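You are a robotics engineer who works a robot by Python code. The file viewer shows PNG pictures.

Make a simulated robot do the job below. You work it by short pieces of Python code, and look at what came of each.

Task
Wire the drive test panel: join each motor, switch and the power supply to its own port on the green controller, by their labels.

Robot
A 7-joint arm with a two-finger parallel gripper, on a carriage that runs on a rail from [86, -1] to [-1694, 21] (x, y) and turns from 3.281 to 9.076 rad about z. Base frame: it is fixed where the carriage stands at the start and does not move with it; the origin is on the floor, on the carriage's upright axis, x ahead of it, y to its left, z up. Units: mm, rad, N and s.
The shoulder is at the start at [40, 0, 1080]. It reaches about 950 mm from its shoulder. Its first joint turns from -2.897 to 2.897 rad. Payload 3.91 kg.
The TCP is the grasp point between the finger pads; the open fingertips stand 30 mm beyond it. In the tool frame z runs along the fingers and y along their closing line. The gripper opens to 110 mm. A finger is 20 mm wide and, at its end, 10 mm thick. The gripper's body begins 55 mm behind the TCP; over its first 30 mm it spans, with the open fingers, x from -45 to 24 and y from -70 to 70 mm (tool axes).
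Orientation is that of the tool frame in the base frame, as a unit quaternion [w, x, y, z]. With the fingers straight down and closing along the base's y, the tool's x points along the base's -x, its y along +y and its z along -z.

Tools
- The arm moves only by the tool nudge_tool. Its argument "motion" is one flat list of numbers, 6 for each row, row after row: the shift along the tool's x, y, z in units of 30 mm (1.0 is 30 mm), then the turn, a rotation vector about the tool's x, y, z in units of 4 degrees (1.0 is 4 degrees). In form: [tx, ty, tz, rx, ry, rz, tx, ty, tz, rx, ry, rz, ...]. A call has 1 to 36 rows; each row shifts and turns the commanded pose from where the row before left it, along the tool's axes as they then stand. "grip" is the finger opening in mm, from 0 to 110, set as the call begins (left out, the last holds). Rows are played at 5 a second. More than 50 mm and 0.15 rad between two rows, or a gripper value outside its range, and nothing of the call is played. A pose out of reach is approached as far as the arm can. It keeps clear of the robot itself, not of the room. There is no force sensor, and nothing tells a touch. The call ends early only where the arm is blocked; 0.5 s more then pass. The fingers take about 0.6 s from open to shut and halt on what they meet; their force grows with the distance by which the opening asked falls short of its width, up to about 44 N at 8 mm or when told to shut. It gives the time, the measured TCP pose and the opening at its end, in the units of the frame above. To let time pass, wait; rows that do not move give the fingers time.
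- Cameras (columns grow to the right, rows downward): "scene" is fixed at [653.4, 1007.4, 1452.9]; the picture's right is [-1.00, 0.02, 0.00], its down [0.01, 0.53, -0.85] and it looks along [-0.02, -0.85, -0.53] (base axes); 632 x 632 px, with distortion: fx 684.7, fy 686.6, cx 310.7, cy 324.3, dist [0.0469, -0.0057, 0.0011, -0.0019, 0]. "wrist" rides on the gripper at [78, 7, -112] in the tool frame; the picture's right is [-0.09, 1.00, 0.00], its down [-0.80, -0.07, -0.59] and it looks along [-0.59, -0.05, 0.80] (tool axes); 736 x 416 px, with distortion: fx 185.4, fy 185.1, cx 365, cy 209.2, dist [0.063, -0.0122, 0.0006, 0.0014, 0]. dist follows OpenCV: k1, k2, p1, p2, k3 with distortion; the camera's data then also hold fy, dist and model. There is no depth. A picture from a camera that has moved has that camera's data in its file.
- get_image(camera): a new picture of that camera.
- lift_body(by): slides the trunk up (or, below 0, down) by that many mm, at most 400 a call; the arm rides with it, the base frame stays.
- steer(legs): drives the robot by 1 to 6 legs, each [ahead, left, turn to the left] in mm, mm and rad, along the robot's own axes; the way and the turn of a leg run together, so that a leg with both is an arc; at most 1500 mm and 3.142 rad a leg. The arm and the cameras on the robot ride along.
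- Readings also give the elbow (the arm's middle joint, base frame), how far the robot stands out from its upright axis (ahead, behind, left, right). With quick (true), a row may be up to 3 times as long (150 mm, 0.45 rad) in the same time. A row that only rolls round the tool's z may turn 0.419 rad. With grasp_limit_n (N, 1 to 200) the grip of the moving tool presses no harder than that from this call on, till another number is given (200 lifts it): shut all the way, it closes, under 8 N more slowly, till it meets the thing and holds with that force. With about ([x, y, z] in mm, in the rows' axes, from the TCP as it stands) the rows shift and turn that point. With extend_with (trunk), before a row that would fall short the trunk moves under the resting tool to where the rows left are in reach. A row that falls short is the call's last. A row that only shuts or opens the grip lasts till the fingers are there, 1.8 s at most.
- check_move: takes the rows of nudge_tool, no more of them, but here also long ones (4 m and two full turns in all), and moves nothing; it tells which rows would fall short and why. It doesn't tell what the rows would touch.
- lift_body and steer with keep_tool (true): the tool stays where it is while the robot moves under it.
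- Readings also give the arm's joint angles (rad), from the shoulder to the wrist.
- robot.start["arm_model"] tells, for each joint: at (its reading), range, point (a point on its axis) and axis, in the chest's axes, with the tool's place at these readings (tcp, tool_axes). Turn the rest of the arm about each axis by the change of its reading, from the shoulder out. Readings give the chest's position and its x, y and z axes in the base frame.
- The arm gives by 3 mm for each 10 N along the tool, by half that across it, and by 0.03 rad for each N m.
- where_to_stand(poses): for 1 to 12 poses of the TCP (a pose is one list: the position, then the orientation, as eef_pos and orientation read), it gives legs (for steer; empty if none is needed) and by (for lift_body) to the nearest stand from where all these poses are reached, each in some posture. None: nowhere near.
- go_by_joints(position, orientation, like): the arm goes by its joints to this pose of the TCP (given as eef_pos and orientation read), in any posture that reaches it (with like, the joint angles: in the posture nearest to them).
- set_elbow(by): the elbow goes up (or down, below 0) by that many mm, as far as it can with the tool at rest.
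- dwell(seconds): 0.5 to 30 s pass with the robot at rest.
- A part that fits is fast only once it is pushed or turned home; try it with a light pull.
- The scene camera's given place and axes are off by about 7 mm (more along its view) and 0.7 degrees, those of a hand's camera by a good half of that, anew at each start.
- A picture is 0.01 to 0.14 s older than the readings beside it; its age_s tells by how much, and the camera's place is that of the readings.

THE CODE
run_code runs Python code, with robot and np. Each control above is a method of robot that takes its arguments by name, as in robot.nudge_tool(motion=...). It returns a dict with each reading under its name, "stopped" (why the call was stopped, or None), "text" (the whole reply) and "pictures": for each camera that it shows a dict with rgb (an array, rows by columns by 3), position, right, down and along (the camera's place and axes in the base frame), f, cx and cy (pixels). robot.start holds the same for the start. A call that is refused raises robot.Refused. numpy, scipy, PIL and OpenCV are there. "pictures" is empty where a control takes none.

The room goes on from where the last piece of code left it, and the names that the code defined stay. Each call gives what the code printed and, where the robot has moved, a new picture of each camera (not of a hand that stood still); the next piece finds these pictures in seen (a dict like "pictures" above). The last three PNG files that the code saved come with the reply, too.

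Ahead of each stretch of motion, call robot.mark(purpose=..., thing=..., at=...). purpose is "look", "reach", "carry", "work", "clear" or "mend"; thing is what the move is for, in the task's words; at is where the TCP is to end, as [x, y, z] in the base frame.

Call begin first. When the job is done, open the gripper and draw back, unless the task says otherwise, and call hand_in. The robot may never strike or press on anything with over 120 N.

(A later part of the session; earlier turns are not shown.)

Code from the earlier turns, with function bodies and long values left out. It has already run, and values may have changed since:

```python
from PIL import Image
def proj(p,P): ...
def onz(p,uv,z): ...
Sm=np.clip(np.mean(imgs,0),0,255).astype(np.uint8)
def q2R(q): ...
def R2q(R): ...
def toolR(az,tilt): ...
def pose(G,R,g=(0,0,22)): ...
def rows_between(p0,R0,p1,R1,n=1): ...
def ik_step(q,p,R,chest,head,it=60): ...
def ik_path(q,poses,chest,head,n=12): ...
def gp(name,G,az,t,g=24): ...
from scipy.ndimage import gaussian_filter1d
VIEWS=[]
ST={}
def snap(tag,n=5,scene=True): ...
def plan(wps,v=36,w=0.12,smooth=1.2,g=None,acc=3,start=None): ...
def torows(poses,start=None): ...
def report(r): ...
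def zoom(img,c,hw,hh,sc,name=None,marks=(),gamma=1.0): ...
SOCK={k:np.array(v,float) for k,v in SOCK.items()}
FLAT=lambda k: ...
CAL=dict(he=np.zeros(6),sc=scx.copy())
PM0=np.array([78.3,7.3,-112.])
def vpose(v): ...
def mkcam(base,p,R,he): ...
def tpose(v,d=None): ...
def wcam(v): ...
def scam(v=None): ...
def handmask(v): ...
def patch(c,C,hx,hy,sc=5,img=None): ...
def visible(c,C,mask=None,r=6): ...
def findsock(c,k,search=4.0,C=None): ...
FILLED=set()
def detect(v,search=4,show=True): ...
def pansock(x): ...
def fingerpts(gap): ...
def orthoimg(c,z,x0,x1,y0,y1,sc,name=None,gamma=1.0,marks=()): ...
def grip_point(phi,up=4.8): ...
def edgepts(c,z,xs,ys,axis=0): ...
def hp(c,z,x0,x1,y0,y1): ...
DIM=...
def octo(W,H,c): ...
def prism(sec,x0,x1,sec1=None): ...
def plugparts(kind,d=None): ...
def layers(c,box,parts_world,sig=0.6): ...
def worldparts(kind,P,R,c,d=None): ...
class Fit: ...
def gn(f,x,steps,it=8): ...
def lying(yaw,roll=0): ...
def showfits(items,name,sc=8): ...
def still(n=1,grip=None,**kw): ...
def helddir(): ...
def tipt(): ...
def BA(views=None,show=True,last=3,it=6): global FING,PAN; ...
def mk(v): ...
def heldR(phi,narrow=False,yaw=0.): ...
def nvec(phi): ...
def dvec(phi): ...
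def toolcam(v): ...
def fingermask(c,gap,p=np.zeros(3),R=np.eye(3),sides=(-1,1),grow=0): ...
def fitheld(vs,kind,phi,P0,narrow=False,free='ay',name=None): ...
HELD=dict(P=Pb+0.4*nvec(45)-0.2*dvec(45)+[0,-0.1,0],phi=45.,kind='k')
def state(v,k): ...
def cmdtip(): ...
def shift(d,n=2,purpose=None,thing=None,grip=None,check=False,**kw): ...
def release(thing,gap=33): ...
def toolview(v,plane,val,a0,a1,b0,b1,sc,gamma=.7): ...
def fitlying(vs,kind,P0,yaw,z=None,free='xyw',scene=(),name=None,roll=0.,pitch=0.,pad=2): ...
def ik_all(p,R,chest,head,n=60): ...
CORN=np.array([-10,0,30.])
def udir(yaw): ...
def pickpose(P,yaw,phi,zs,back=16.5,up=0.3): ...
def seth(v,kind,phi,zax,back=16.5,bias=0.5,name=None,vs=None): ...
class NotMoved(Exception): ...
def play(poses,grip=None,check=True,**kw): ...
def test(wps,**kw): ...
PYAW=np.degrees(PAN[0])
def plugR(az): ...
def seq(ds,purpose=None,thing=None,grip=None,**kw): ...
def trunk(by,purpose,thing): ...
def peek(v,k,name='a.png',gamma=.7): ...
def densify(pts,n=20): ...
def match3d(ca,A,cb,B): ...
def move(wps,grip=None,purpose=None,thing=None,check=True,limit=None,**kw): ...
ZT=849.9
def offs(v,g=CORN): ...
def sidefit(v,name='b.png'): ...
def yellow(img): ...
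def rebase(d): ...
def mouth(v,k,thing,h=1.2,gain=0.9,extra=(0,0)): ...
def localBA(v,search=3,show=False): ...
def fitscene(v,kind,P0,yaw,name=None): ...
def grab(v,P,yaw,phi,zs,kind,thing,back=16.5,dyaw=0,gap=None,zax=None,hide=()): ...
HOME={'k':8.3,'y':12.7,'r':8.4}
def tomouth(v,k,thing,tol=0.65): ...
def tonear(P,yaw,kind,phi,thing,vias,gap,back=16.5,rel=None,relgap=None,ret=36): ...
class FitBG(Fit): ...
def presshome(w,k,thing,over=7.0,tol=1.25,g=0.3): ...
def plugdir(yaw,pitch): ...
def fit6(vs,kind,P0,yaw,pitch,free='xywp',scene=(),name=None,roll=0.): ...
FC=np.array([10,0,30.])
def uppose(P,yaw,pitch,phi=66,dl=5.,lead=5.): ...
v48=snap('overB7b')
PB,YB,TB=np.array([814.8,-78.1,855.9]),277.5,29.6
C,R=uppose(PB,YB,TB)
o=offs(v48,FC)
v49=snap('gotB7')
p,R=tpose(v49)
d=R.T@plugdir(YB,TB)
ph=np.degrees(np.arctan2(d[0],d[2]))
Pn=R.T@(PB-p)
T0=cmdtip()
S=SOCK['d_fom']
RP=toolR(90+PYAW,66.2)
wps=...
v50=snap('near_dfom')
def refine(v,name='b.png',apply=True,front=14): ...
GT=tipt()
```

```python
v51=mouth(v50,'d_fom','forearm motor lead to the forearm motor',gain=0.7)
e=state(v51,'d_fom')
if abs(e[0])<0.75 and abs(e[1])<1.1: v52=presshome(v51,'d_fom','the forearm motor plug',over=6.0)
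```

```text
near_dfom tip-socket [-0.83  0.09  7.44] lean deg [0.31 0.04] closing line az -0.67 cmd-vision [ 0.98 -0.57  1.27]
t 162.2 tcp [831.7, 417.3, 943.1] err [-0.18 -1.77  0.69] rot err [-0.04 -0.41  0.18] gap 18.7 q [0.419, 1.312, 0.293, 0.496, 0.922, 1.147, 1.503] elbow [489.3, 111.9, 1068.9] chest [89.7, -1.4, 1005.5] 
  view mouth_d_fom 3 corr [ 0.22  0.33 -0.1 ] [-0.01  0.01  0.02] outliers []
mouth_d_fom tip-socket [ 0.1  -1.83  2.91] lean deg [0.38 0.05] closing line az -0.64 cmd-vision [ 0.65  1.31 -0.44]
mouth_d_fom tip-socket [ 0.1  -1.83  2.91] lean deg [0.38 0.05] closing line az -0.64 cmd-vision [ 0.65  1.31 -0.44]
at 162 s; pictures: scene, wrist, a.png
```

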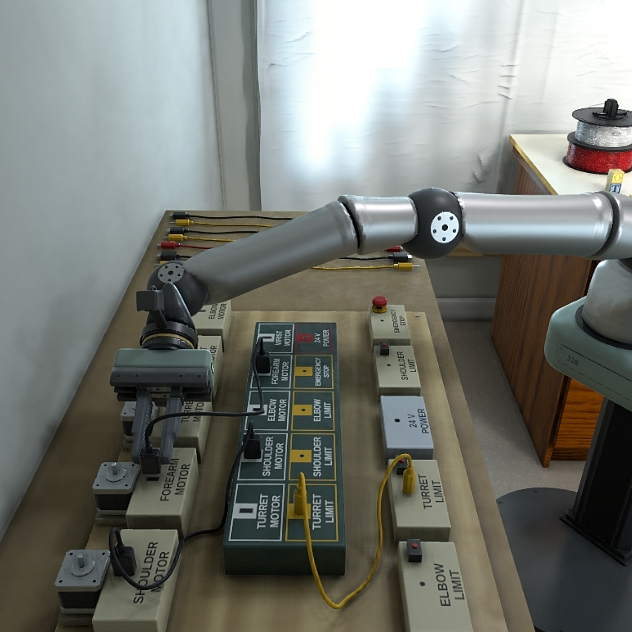

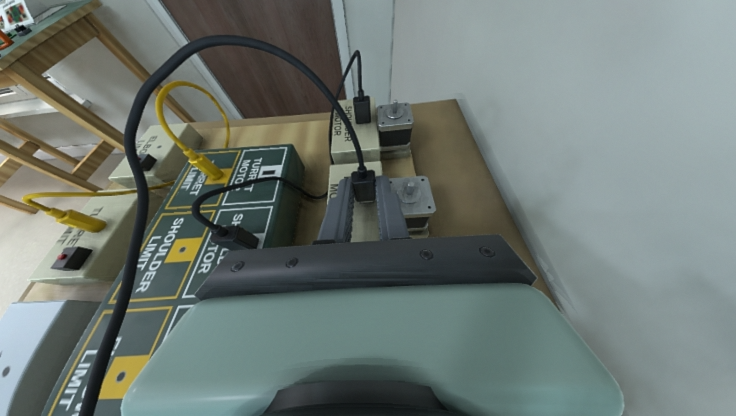

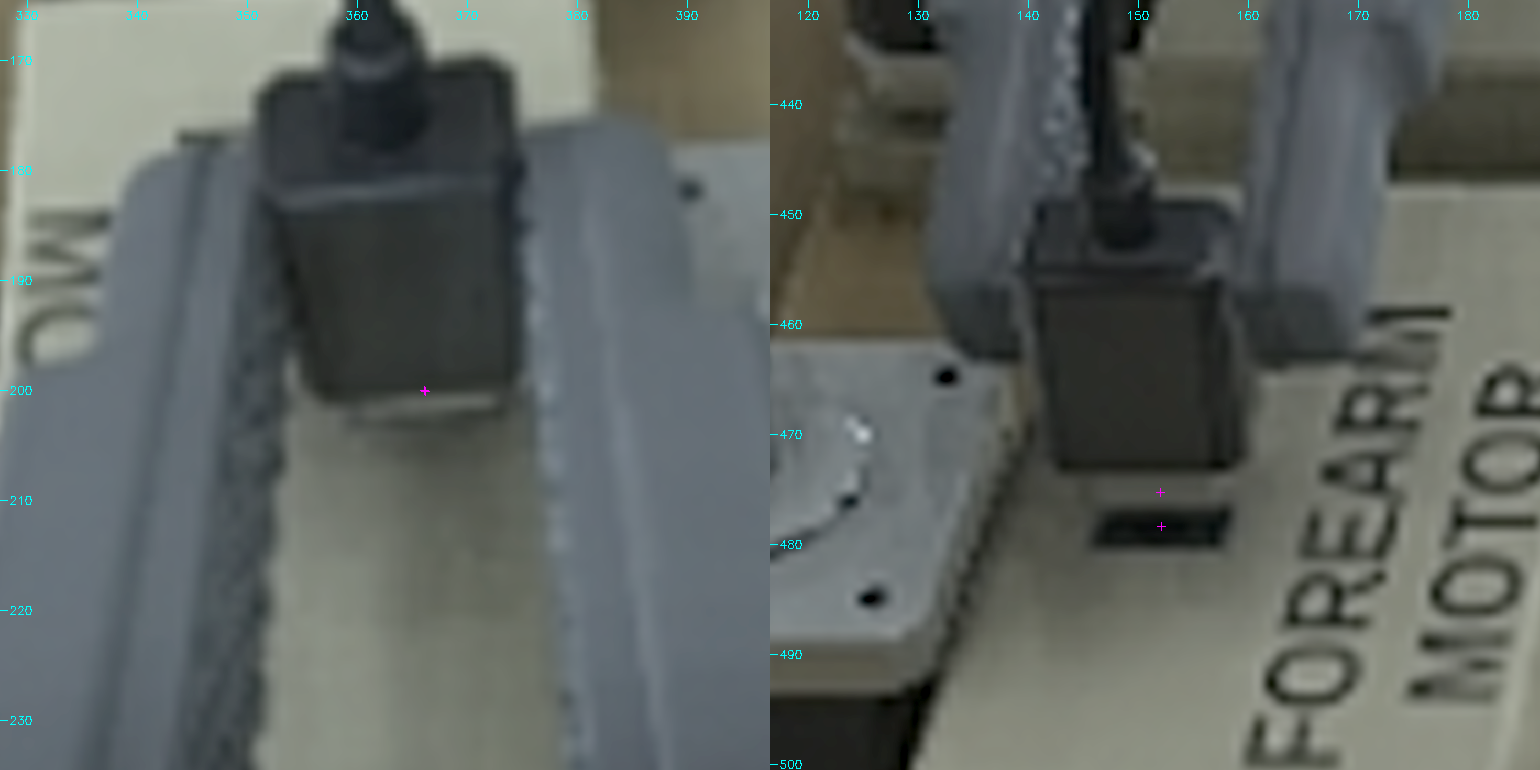

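```python
v52=mouth(v51,'d_fom','forearm motor lead to the forearm motor',gain=0.6,h=1.0)
e=state(v52,'d_fom')
if abs(e[0])<0.75 and abs(e[1])<1.1: v53=presshome(v52,'d_fom','the forearm motor plug',over=6.0)
```

```text
mouth_d_fom tip-socket [ 0.1  -1.83  2.91] lean deg [0.38 0.05] closing line az -0.64 cmd-vision [ 0.65  1.31 -0.44]
t 162.8 tcp [829.6, 418.8, 940.2] err [-2.23 -1.37 -0.3 ] rot err [ 0.12 -0.39 -0.  ] gap 18.7 q [0.417, 1.314, 0.295, 0.503, 0.923, 1.14, 1.496] elbow [489.3, 111.9, 1068.9] chest [89.8, -1.3, 1005.5] 
  view mouth_d_fom 3 corr [ 0.73  0.3  -0.26] [0.   0.02 0.04] outliers []
mouth_d_fom tip-socket [-0.61 -0.08  0.43] lean deg [0.43 0.2 ] closing line az -0.68 cmd-vision [1.35 0.68 0.11]
mouth_d_fom tip-socket [-0.61 -0.08  0.43] lean deg [0.43 0.2 ] closing line az -0.68 cmd-vision [1.35 0.68 0.11]
t 163.9 tcp [830.3, 419.0, 936.8] err [-1.71 -1.19  2.72] rot err [ 0.55 -0.46 -0.04] gap 18.7 q [0.417, 1.325, 0.298, 0.494, 0.927, 1.14, 1.491] elbow [487.3, 112.9, 1062.8] chest [89.4, -1.5, 1005.6] 
  view half_d_fom 4 corr [0.42 0.13 0.01] [-0.02  0.01  0.02] outliers []
half_d_fom tip-socket [-0.43  0.15 -3.03] lean deg [0.44 0.52] closing line az -0.70 cmd-vision [ 1.38  0.5  -2.87]
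t 165.8 tcp [830.9, 419.4, 931.2] err [-1.11 -0.79 -1.78] rot err [ 0.08 -0.43  0.07] gap 18.7 q [0.415, 1.33, 0.297, 0.492, 0.922, 1.138, 1.491] elbow [490.7, 114.8, 1059.4] chest [89.7, -1.3, 1005.4] 
  view pull_d_fom 3 corr [-0.12  0.16  0.29] [ 0.06  0.08 -0.01] outliers []
pull_d_fom tip-socket [-0.22  0.04 -8.36] lean deg [0.39 0.12] closing line az -0.76 cmd-vision [1.16 0.62 1.38]
depth 8.36 (home 8.3), shift in grip 0.07, pull 1.3 mm
at 166 s; pictures: scene, wrist, a.png
```

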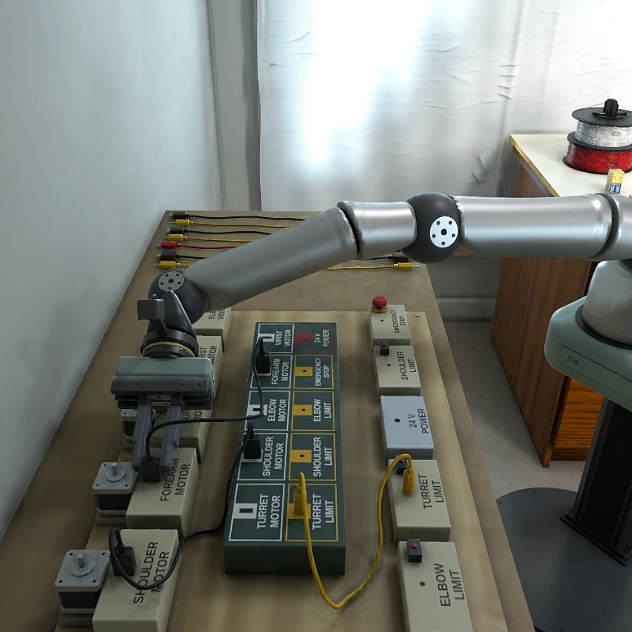

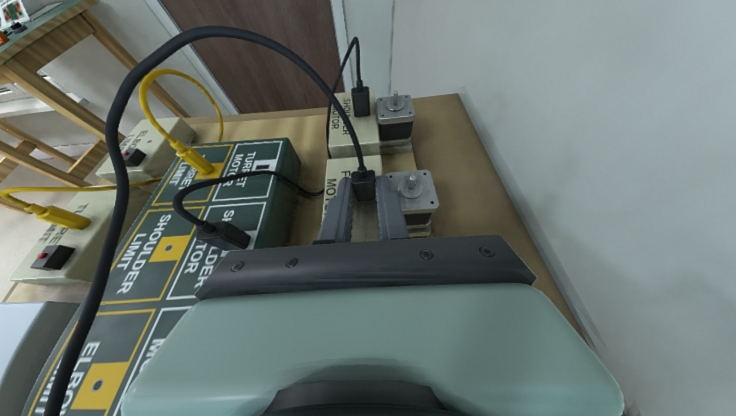

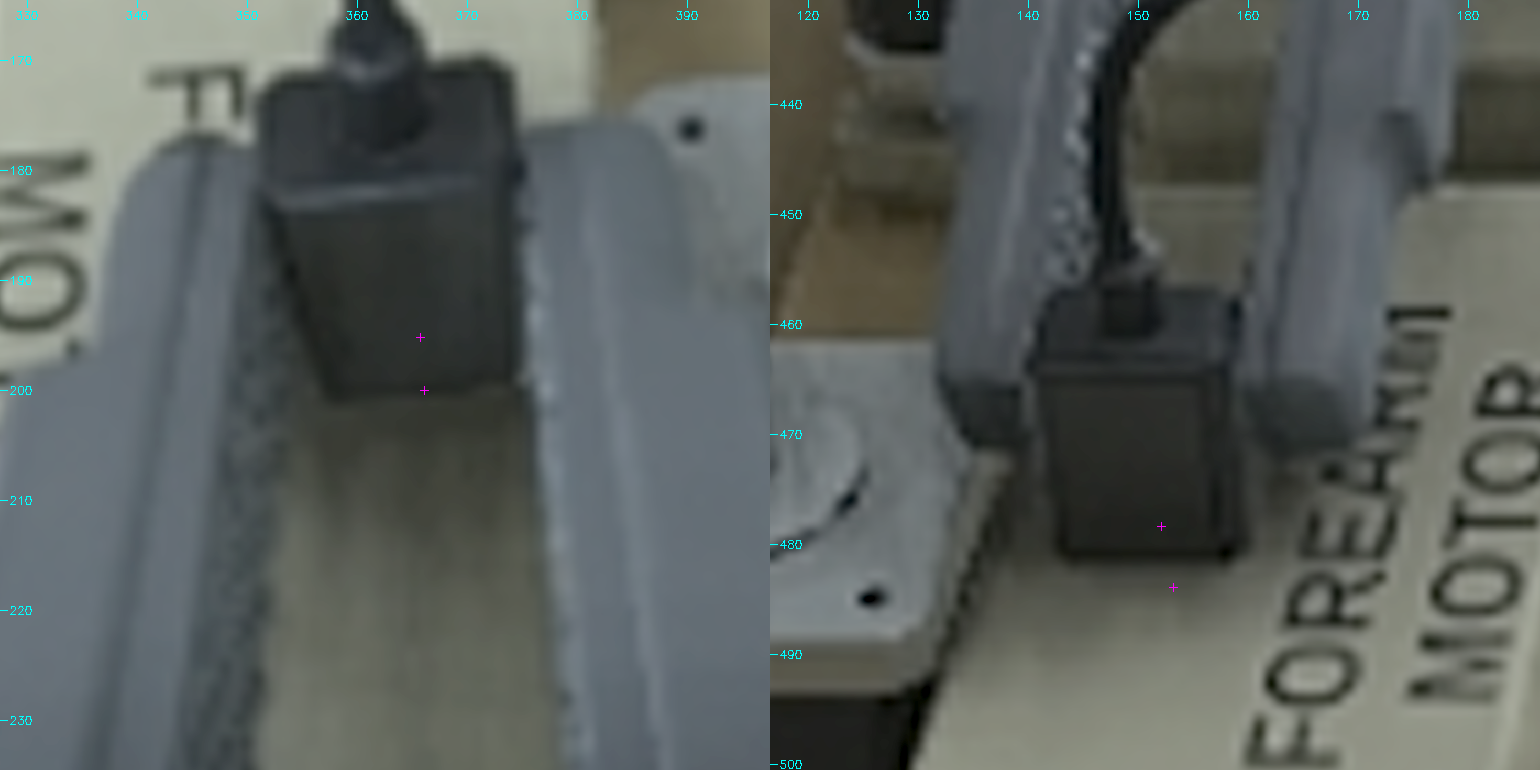

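```python
v=VIEWS[-1]; c=wcam(v); cs=scam(v)
zoom(v['s'],(205,400),85,75,7,'a.png',gamma=.6)
A=[(358,150),(345,110),(320,75),(280,47),(230,33),(180,40),(140,70),(118,110),(113,140),(122,180),(120,220),(105,270),(85,320),(65,370),(52,410)]
B=[(147,452),(147.5,440),(153,430),(168,424),(190,421),(220,420.5),(248,418),(260,414),(262,408),(259,392),(255,372),(253.5,355),(257,342),(261,341)]
for a,m in zip(A,match3d(c,A,cs,B)): print(a,m)
```

```text
(358, 150) [array([830.51, 447.12, 960.21])]
(345, 110) [array([824.68, 464.34, 977.45])]
(320, 75) [array([814.24, 468.23, 995.81])]
(280, 47) [array([ 796.67,  473.85, 1007.07])]
(230, 33) [array([ 774.22,  476.79, 1012.93])]
(180, 40) [array([ 749.  ,  475.78, 1012.37])]
(140, 70) [array([ 726.84,  465.29, 1005.89])]
(118, 110) [array([712.71, 449.97, 996.06])]
(113, 140) [array([709.39, 436.69, 988.95])]
(122, 180) [array([709.77, 419.97, 977.77])]
(120, 220) [array([709.98, 401.21, 969.28])]
(105, 270) [array([713.63, 377.04, 966.04])]
(85, 320) [array([717.8 , 357.39, 965.29])]
(65, 370) [array([720.84, 341.25, 965.23])]
(52, 410) [array([722.59, 329.93, 964.62])]
at 166 s; pictures: a.png
```

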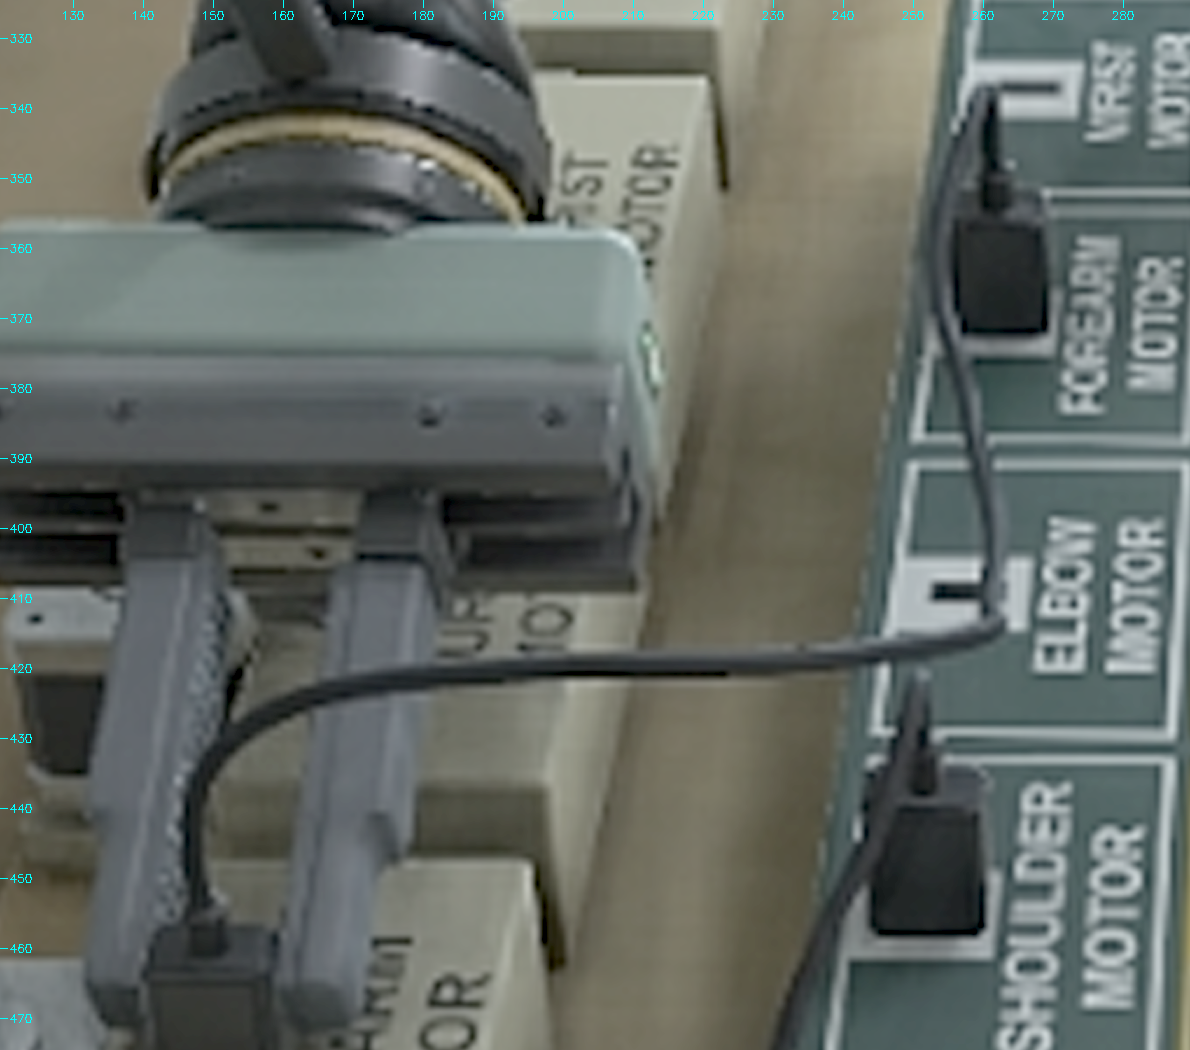

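```python
v54,P6,Y6=tonear(np.array([458.7,-171.2,856.3]),179.5,'y',36,'yellow lead for the elbow limit switch',[((812,330,1010),toolR(95,50)),((740,150,1050),toolR(125,30)),((590,-80,1010),toolR(165,35))],27,rel='forearm motor plug',relgap=30,ret=42)
```

```text
t 166.4 tcp [831.4, 418.9, 933.6] err [-0.61 -1.29  0.62] rot err [ 0.01 -0.19 -0.16] gap 29.5 q [0.414, 1.332, 0.293, 0.483, 0.92, 1.141, 1.503] elbow [488.5, 116.4, 1061.5] chest [89.8, -1.3, 1005.5] 
t 172.3 tcp [496.6, -170.3, 897.8] err [ 0.01  1.23 -2.12] rot err [-0.26  0.   -0.01] gap 29.5 q [0.993, 0.784, 0.019, 1.581, -0.283, 1.691, -0.223] elbow [398.2, -79.1, 1249.2] chest [89.9, -1.3, 1006.0] 
front [ 458.35 -170.7   856.3 ] yaw 179.3 pitch 0.0 roll 0.0 rms 0.81
at 172 s; pictures: scene, wrist, a.png
```

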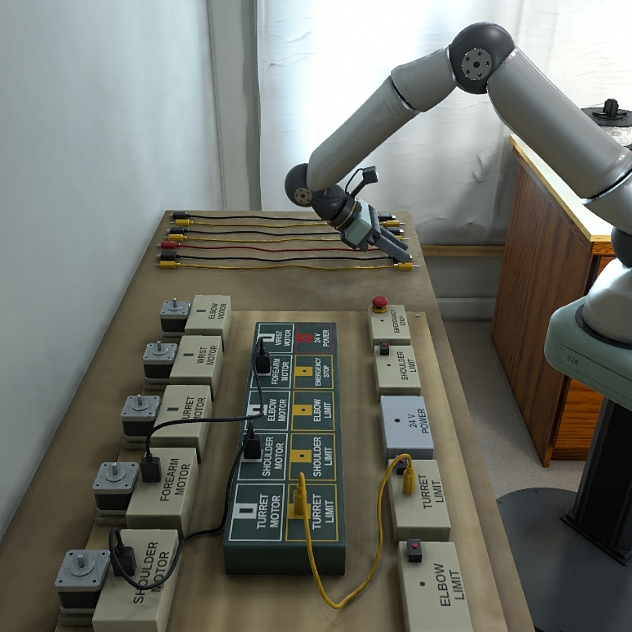

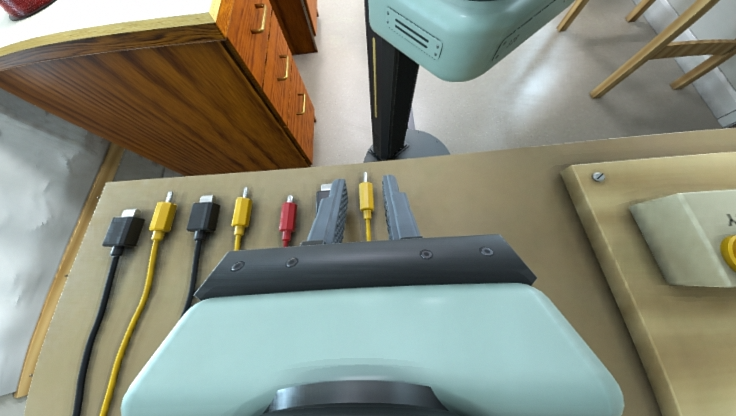

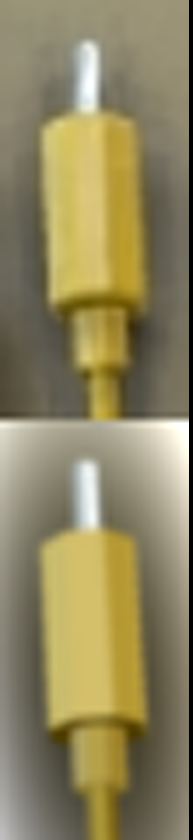

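```python
def grab(v,P,yaw,phi,zs,kind,thing,back=16.5,dyaw=0,gap=None,zax=None,hide=()):
    C,R=pickpose(P,yaw,phi,zs,back=back,up=0.1); R=toolR(yaw+dyaw,90-phi); o=offs(v)
    move([(C+o*0.5,R)],g=CORN,v=11,grip=gap,purpose='reach',thing=thing)
    still(1,0)
    assert abs(ST['r']['finger_gap']-{'k':18.7,'y':11.7,'r':11.5}[kind])<1.6,'odd gap'
    w=snap('got'); h=[k for k in hide if k not in FILLED]; FILLED.update(h); localBA(w); FILLED.difference_update(h)
    seth(w,kind,phi,zs+DIM[kind]['H']/2 if zax is None else zax,back=back,bias=0.2,name='c.png')
    dl=(HELD['P']-CORN)@nvec(HELD['phi'])
    if not w.get('obs'):    # no sockets in view: lean on the usual value
        HELD['P']=HELD['P']+0.6*(6.8-dl)*nvec(HELD['phi']); HELD['P']=fitheld([w],kind,HELD['phi'],HELD['P'],free='ay')[0]
    return w
def arrive(k,hide=()):
    global GT
    v=snap('near_'+k); h=[a for a in hide if a not in FILLED]; FILLED.update(h); localBA(v,4); FILLED.difference_update(h)
    refine(v); GT=tipt(); state(v,k); peek(v,k); return v
v55=grab(v54,P6,Y6,36,ZT,'y','yellow lead for the elbow limit switch',back=17,gap=26)
GT=tipt(); T0=cmdtip(); y0=T0[1]; S=SOCK['p_ell']; RP=plugR(240)
wps=[(T0+[6,0,65],toolR(180,50),24),((515,y0,1000),toolR(180,18)),((585,y0,1115),toolR(180,-15)),((622,y0+30,1205),toolR(185,-34)),((632,60,1160),toolR(205,-36)),((650,260,1030),toolR(232,-36)),(S+[0,0,40],RP),(S+[0,0,7],RP,12)]
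print(len(plan(wps,v=40)))
r=move(wps,v=40,purpose='carry',thing='elbow limit lead to its controller port')
v56=arrive('p_ell')
```

```text
t 173.6 tcp [491.9, -172.9, 876.1] err [-2.15 -1.44 -0.91] rot err [-0.26  0.    0.23] gap 25.6 q [0.993, 0.815, 0.014, 1.595, -0.283, 1.646, -0.215] elbow [407.8, -83.8, 1237.3] chest [89.7, -1.3, 1006.0] 
t 174.1 tcp [491.9, -173.1, 876.0] err [-2.15 -1.64 -1.01] rot err [-0.21  0.   -0.43] gap 11.4 q [0.995, 0.815, 0.014, 1.593, -0.278, 1.648, -0.211] elbow [406.8, -81.2, 1238.5] chest [89.8, -1.3, 1006.0] 
corner z 850.0 delta 6.59 phi 36.0 front [ 4.31  0.11 38.5 ] ahead of corner 15.3 1.61
35
t 181.5 tcp [656.3, 310.1, 958.8] err [ 0.82 -0.26 -1.41] rot err [-0.03 -0.15 -0.29] gap 11.4 q [0.67, 0.524, 0.525, 1.796, 0.326, 0.393, -0.951] elbow [340.0, 35.5, 1319.4] chest [89.9, -1.3, 1005.3] 
  view near_p_ell 7 corr [-0.32 -0.27 -0.12] [-0.01 -0.02  0.01] outliers ['d_ell']
refine h -0.31 delta 6.41 front [ 4.1   0.74 38.51] cost [49. 39. 27. 16.  6.  0.  1.  7. 25. 39. 48. 56. 64.]
near_p_ell tip-socket [ 0.36 -0.19  5.68] lean deg [ 0.2  -0.07] closing line az 149.79 cmd-vision [-0.74  0.76  1.32]
at 181 s; pictures: scene, wrist, c.png, b.png, a.png
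```

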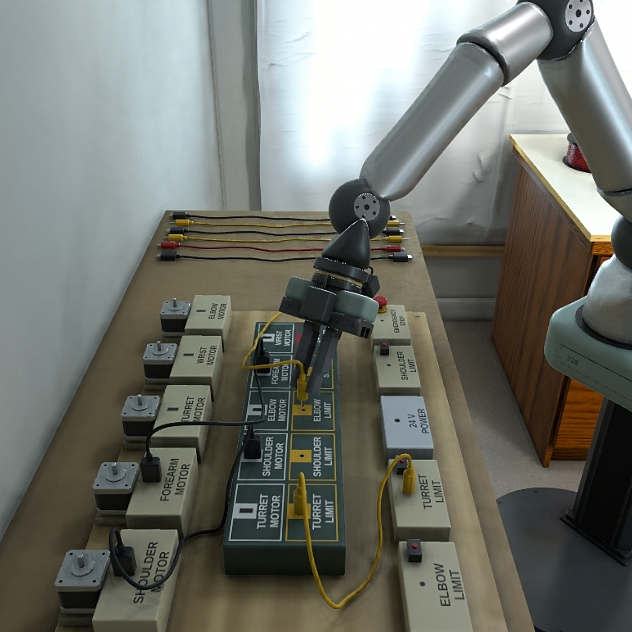

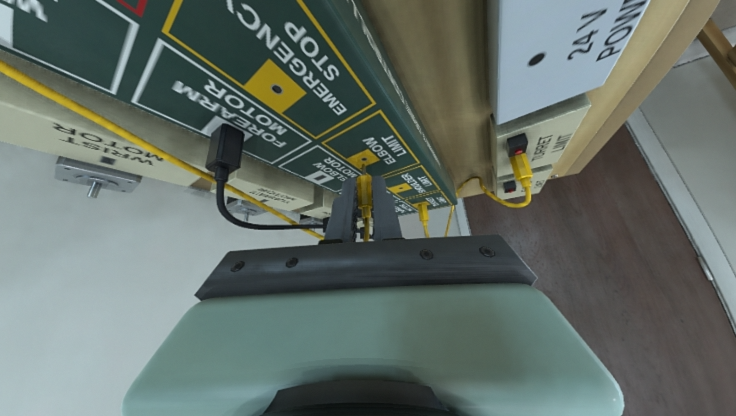

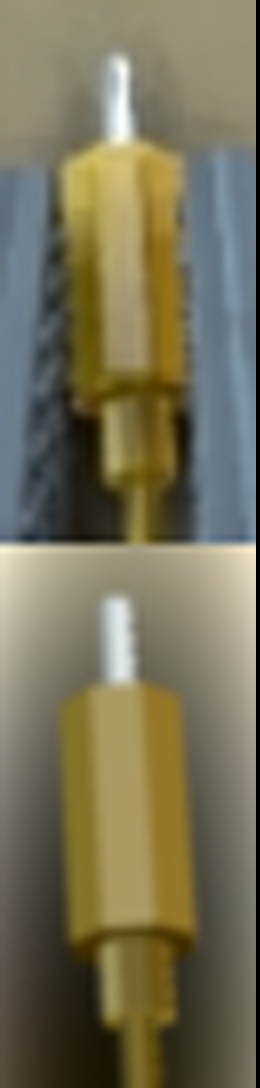

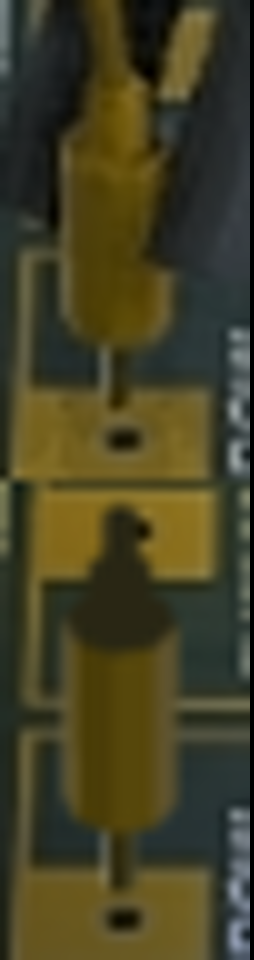

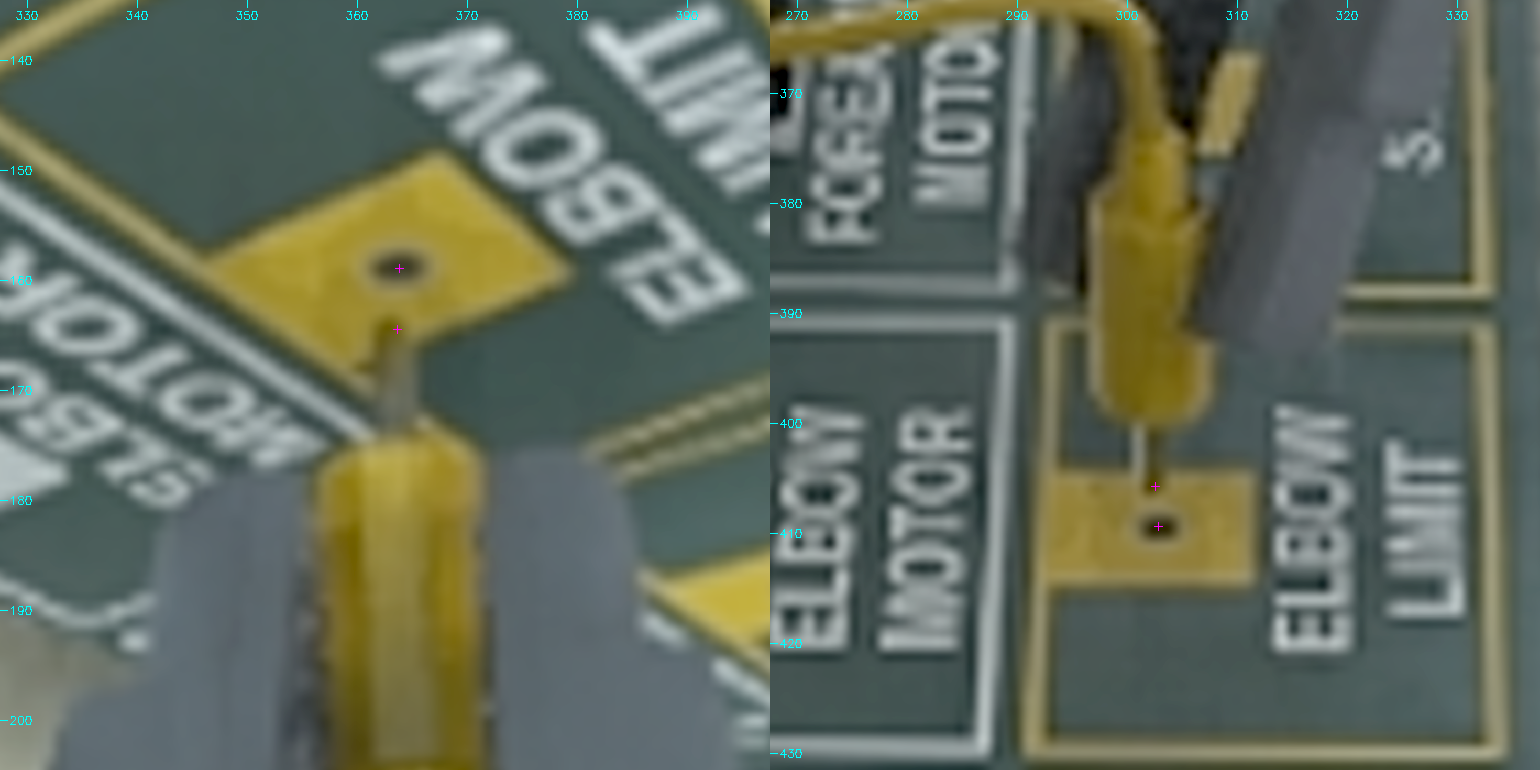

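```python
HELD['P'][1]=0.3; GT=tipt(); HOME['y']=13.0
v57=presshome(v56,'p_ell','the elbow limit plug',g=0.5)
zoom(v57['s'],(285,320),60,55,8,'b.png',gamma=.7);
```

```text
t 182.8 tcp [655.0, 309.5, 949.0] err [-0.1  -1.07  0.47] rot err [-0.06 -0.33 -0.28] gap 11.4 q [0.674, 0.541, 0.532, 1.81, 0.328, 0.363, -0.963] elbow [347.8, 33.1, 1315.2] chest [89.8, -1.4, 1005.4] 
  view half_p_ell 5 corr [-0.28 -0.26 -0.48] [ 0.11 -0.03 -0.04] outliers []
half_p_ell tip-socket [-0.1  -0.07 -5.38] lean deg [0.31 0.06] closing line az 149.77 cmd-vision [-0.28  0.62  0.68]
t 185.7 tcp [654.6, 310.4, 940.8] err [-0.5  -0.17 -1.93] rot err [-0.   -0.42 -0.3 ] gap 11.4 q [0.677, 0.553, 0.538, 1.819, 0.326, 0.344, -0.969] elbow [348.6, 31.5, 1311.5] chest [90.1, -1.2, 1005.1] 
  view pull_p_ell 5 corr [ 0.12 -0.55 -0.62] [0.11 0.   0.07] outliers []
pull_p_ell tip-socket [ -0.07  -0.07 -12.95] lean deg [0.37 0.09] closing line az 149.69 cmd-vision [-0.3   0.61  2.44]
depth 12.95 (home 13.0), shift in grip -0.27, pull 1.1 mm
at 186 s; pictures: scene, wrist, a.png, b.png
```

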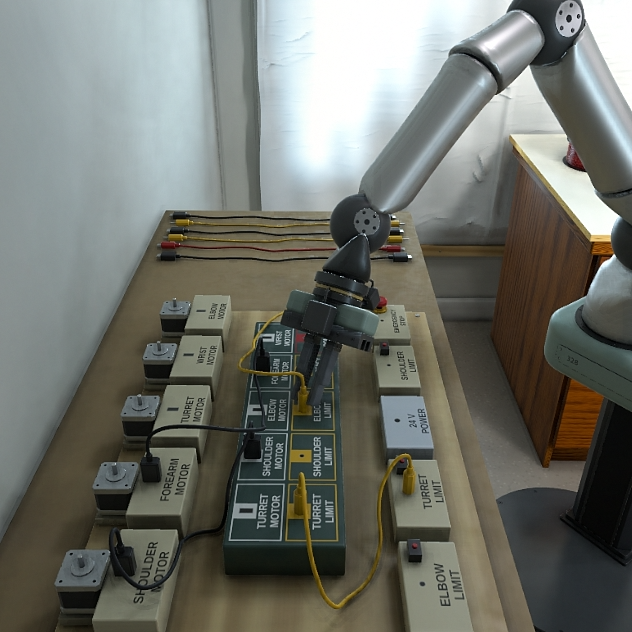

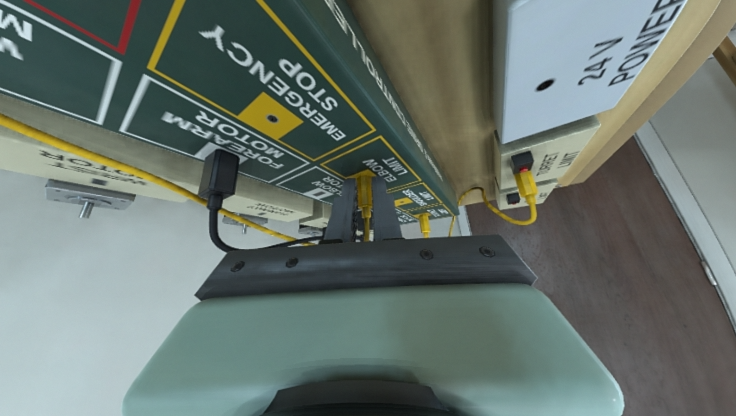

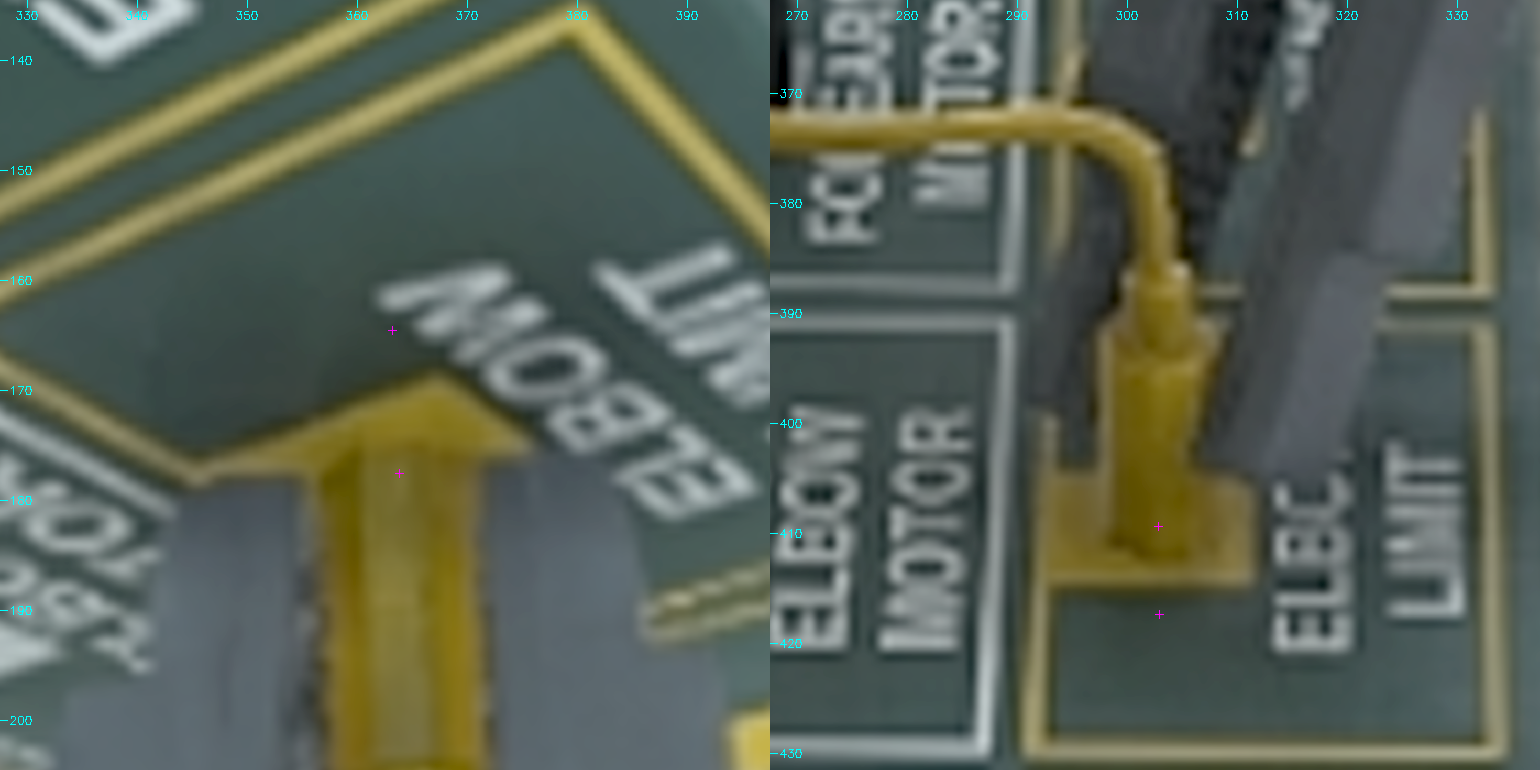

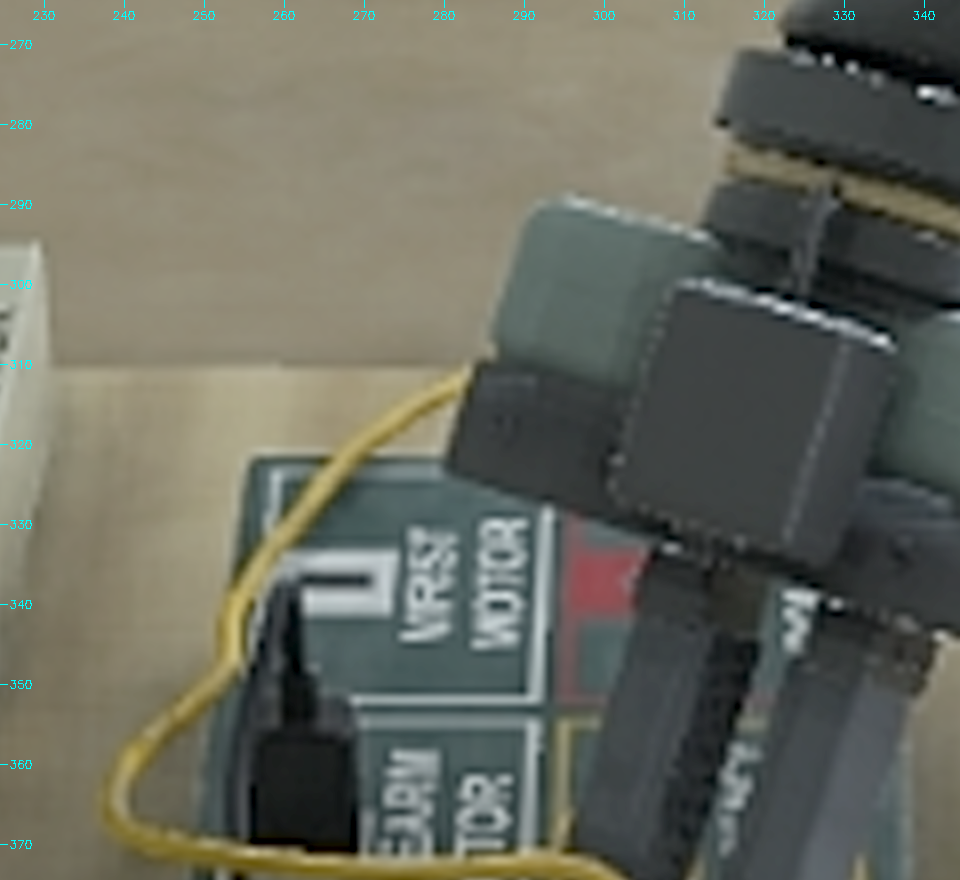

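```python
import inspect
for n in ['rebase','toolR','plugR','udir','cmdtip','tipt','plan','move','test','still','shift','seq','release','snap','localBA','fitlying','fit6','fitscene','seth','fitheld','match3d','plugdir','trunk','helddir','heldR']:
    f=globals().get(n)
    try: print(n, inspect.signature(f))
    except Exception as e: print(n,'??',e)
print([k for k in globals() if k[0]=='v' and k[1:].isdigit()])
print(ST['p'],ST['R'],ST['r'].keys())
print(CORN,FC,GT)
Image.fromarray(v57['s']).resize((1264,1264),Image.BICUBIC).save('a.png')
Image.fromarray(v57['w']['rgb']).resize((1472,832),Image.BICUBIC).save('b.png')
```

```text
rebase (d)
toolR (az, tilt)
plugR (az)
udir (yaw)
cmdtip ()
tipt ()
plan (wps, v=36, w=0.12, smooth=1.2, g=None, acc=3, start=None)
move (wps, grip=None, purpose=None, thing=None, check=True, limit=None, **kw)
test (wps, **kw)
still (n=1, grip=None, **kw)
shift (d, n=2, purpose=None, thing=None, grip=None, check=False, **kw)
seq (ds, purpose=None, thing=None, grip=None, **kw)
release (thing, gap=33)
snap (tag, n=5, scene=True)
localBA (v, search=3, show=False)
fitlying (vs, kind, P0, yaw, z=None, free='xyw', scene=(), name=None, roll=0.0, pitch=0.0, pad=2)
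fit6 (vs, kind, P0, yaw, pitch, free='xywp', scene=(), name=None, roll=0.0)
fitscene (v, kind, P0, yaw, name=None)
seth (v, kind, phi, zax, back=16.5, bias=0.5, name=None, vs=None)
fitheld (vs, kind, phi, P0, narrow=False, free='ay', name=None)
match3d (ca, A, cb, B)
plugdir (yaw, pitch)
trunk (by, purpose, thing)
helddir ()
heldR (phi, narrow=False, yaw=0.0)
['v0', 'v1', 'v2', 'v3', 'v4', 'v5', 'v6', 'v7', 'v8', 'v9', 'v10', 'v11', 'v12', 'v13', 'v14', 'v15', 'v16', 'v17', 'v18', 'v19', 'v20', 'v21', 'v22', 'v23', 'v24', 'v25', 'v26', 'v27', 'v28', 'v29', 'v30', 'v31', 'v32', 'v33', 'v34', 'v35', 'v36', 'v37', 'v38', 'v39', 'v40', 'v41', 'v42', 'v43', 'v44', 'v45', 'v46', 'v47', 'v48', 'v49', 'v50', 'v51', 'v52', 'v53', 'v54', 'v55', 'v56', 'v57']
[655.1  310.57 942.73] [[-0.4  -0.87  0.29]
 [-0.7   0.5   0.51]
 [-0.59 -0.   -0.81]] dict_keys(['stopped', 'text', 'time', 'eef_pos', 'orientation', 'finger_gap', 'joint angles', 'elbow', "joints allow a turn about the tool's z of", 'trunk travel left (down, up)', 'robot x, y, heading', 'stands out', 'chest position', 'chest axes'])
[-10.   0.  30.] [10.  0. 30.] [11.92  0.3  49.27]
at 186 s; pictures: a.png, b.png
```

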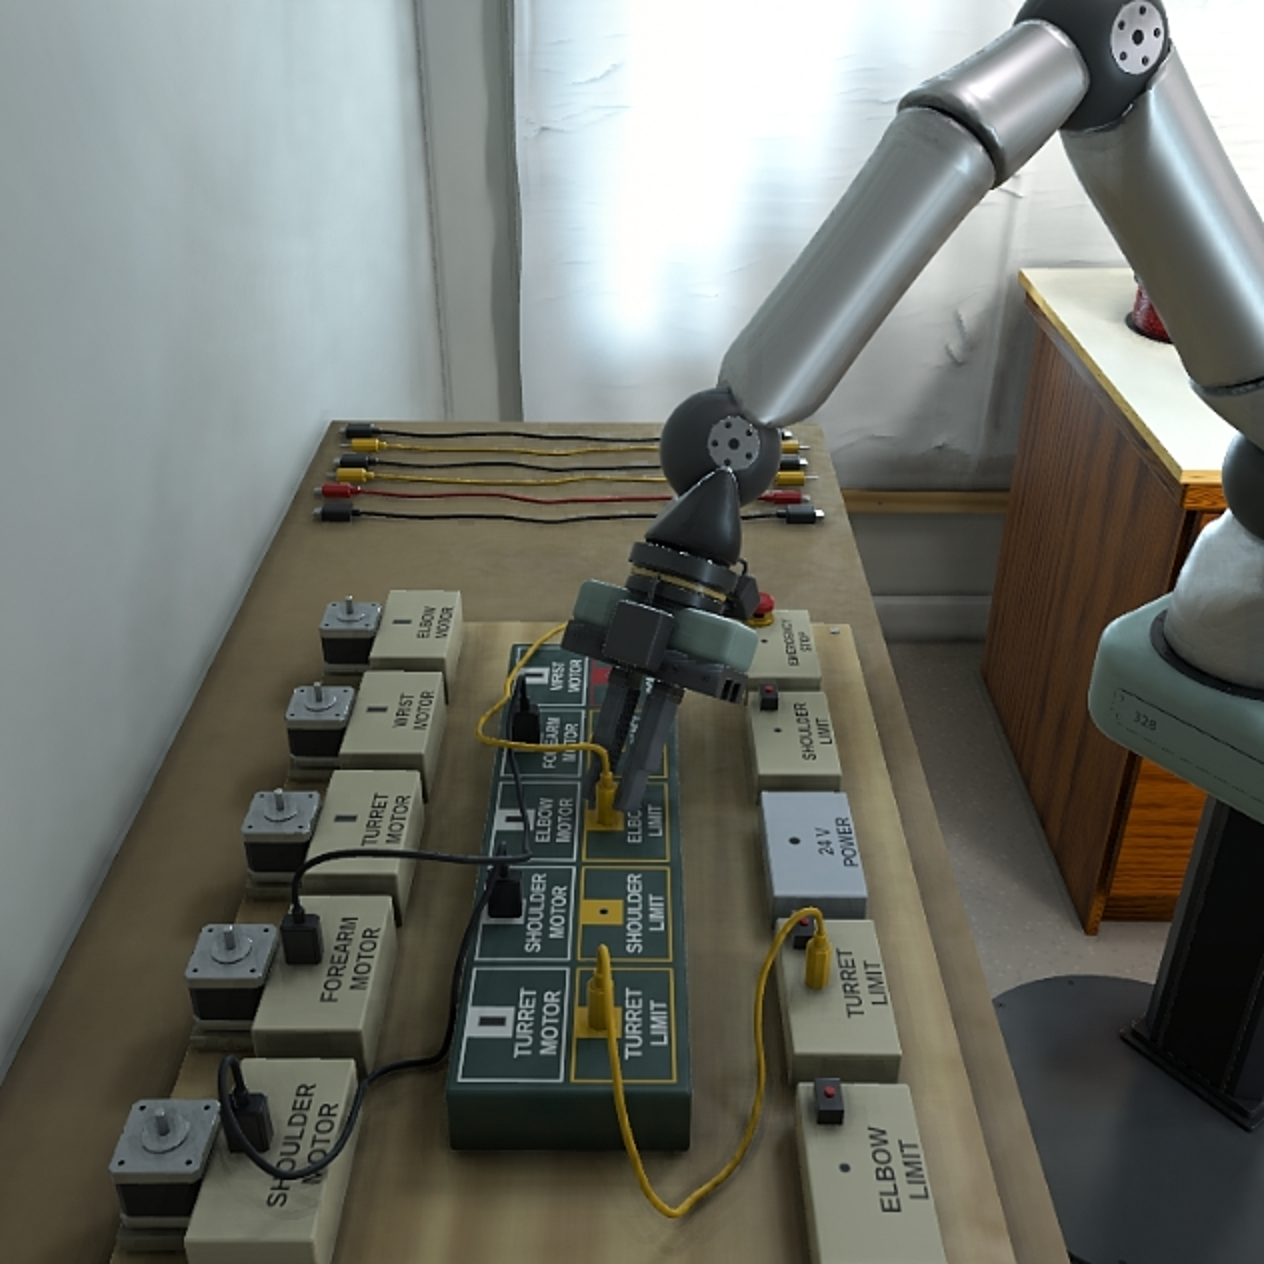

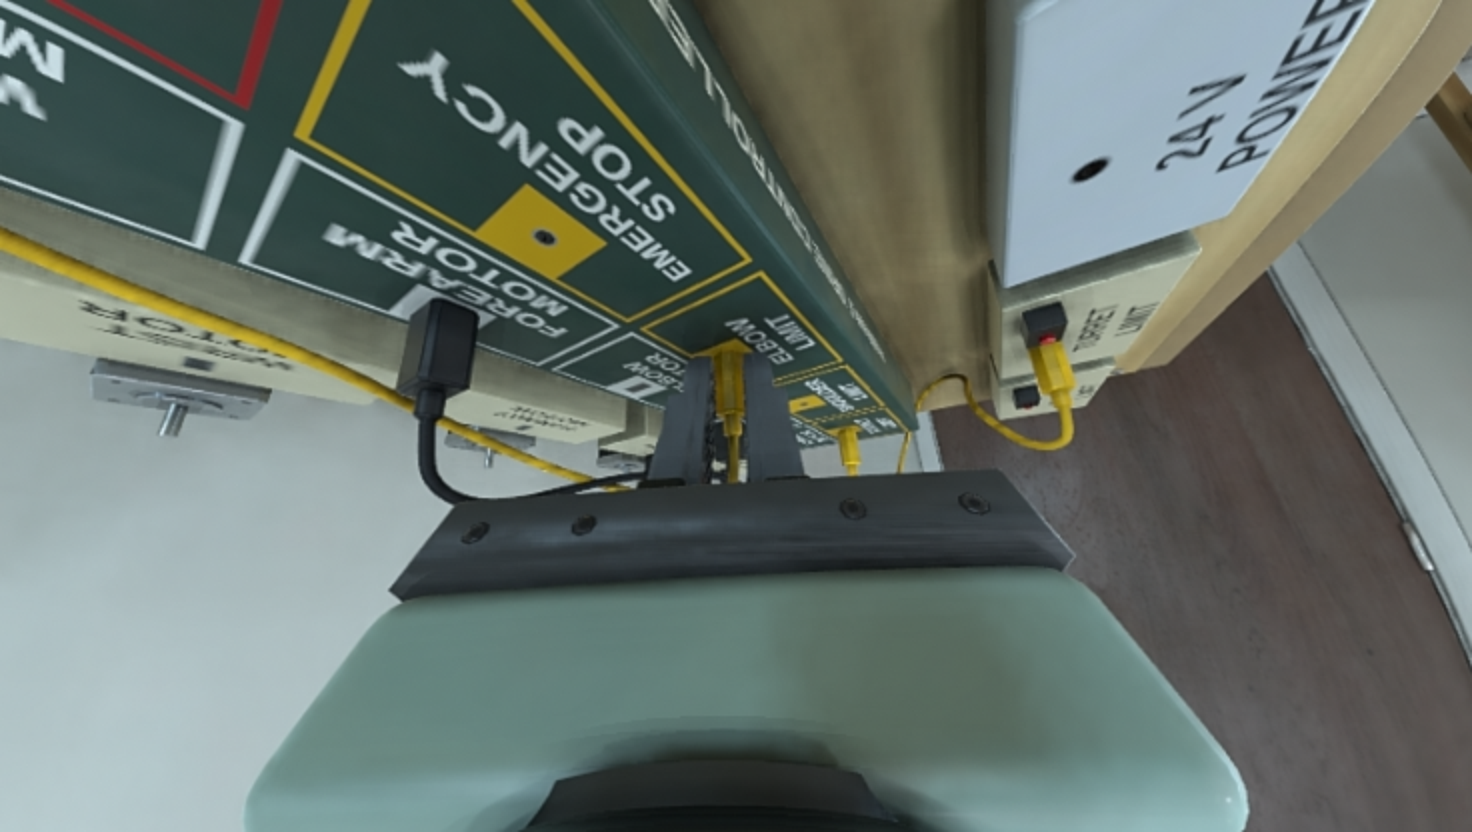

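```python
A=zoom(v57['s'],(310,320),90,70,7,'a.png',gamma=.7)
for v in (v54,v55,v56,v57): print(v['tag'],tpose(v)[0])
B=zoom(v55['s'],(310,320),90,70,7,'b.png',gamma=.7)
cs=scam(v57)
for uv,z in [((283,312),863),((283,312),880),((270,322),880),((262,330),908)]: print(uv,z,onz(cs,uv,z))
```

```text
over [ 495.97 -170.81  897.35]
got [ 491.87 -172.21  875.73]
near_p_ell [655.99 309.7  958.94]
pull_p_ell [655.01 309.94 940.21]
(283, 312) 863 [[700.26  13.14 863.  ]]
(283, 312) 880 [[699.08  41.73 880.  ]]
(270, 322) 880 [[718.97  72.99 880.  ]]
(262, 330) 908 [[726.97 141.35 908.  ]]
at 186 s; pictures: a.png, b.png
```

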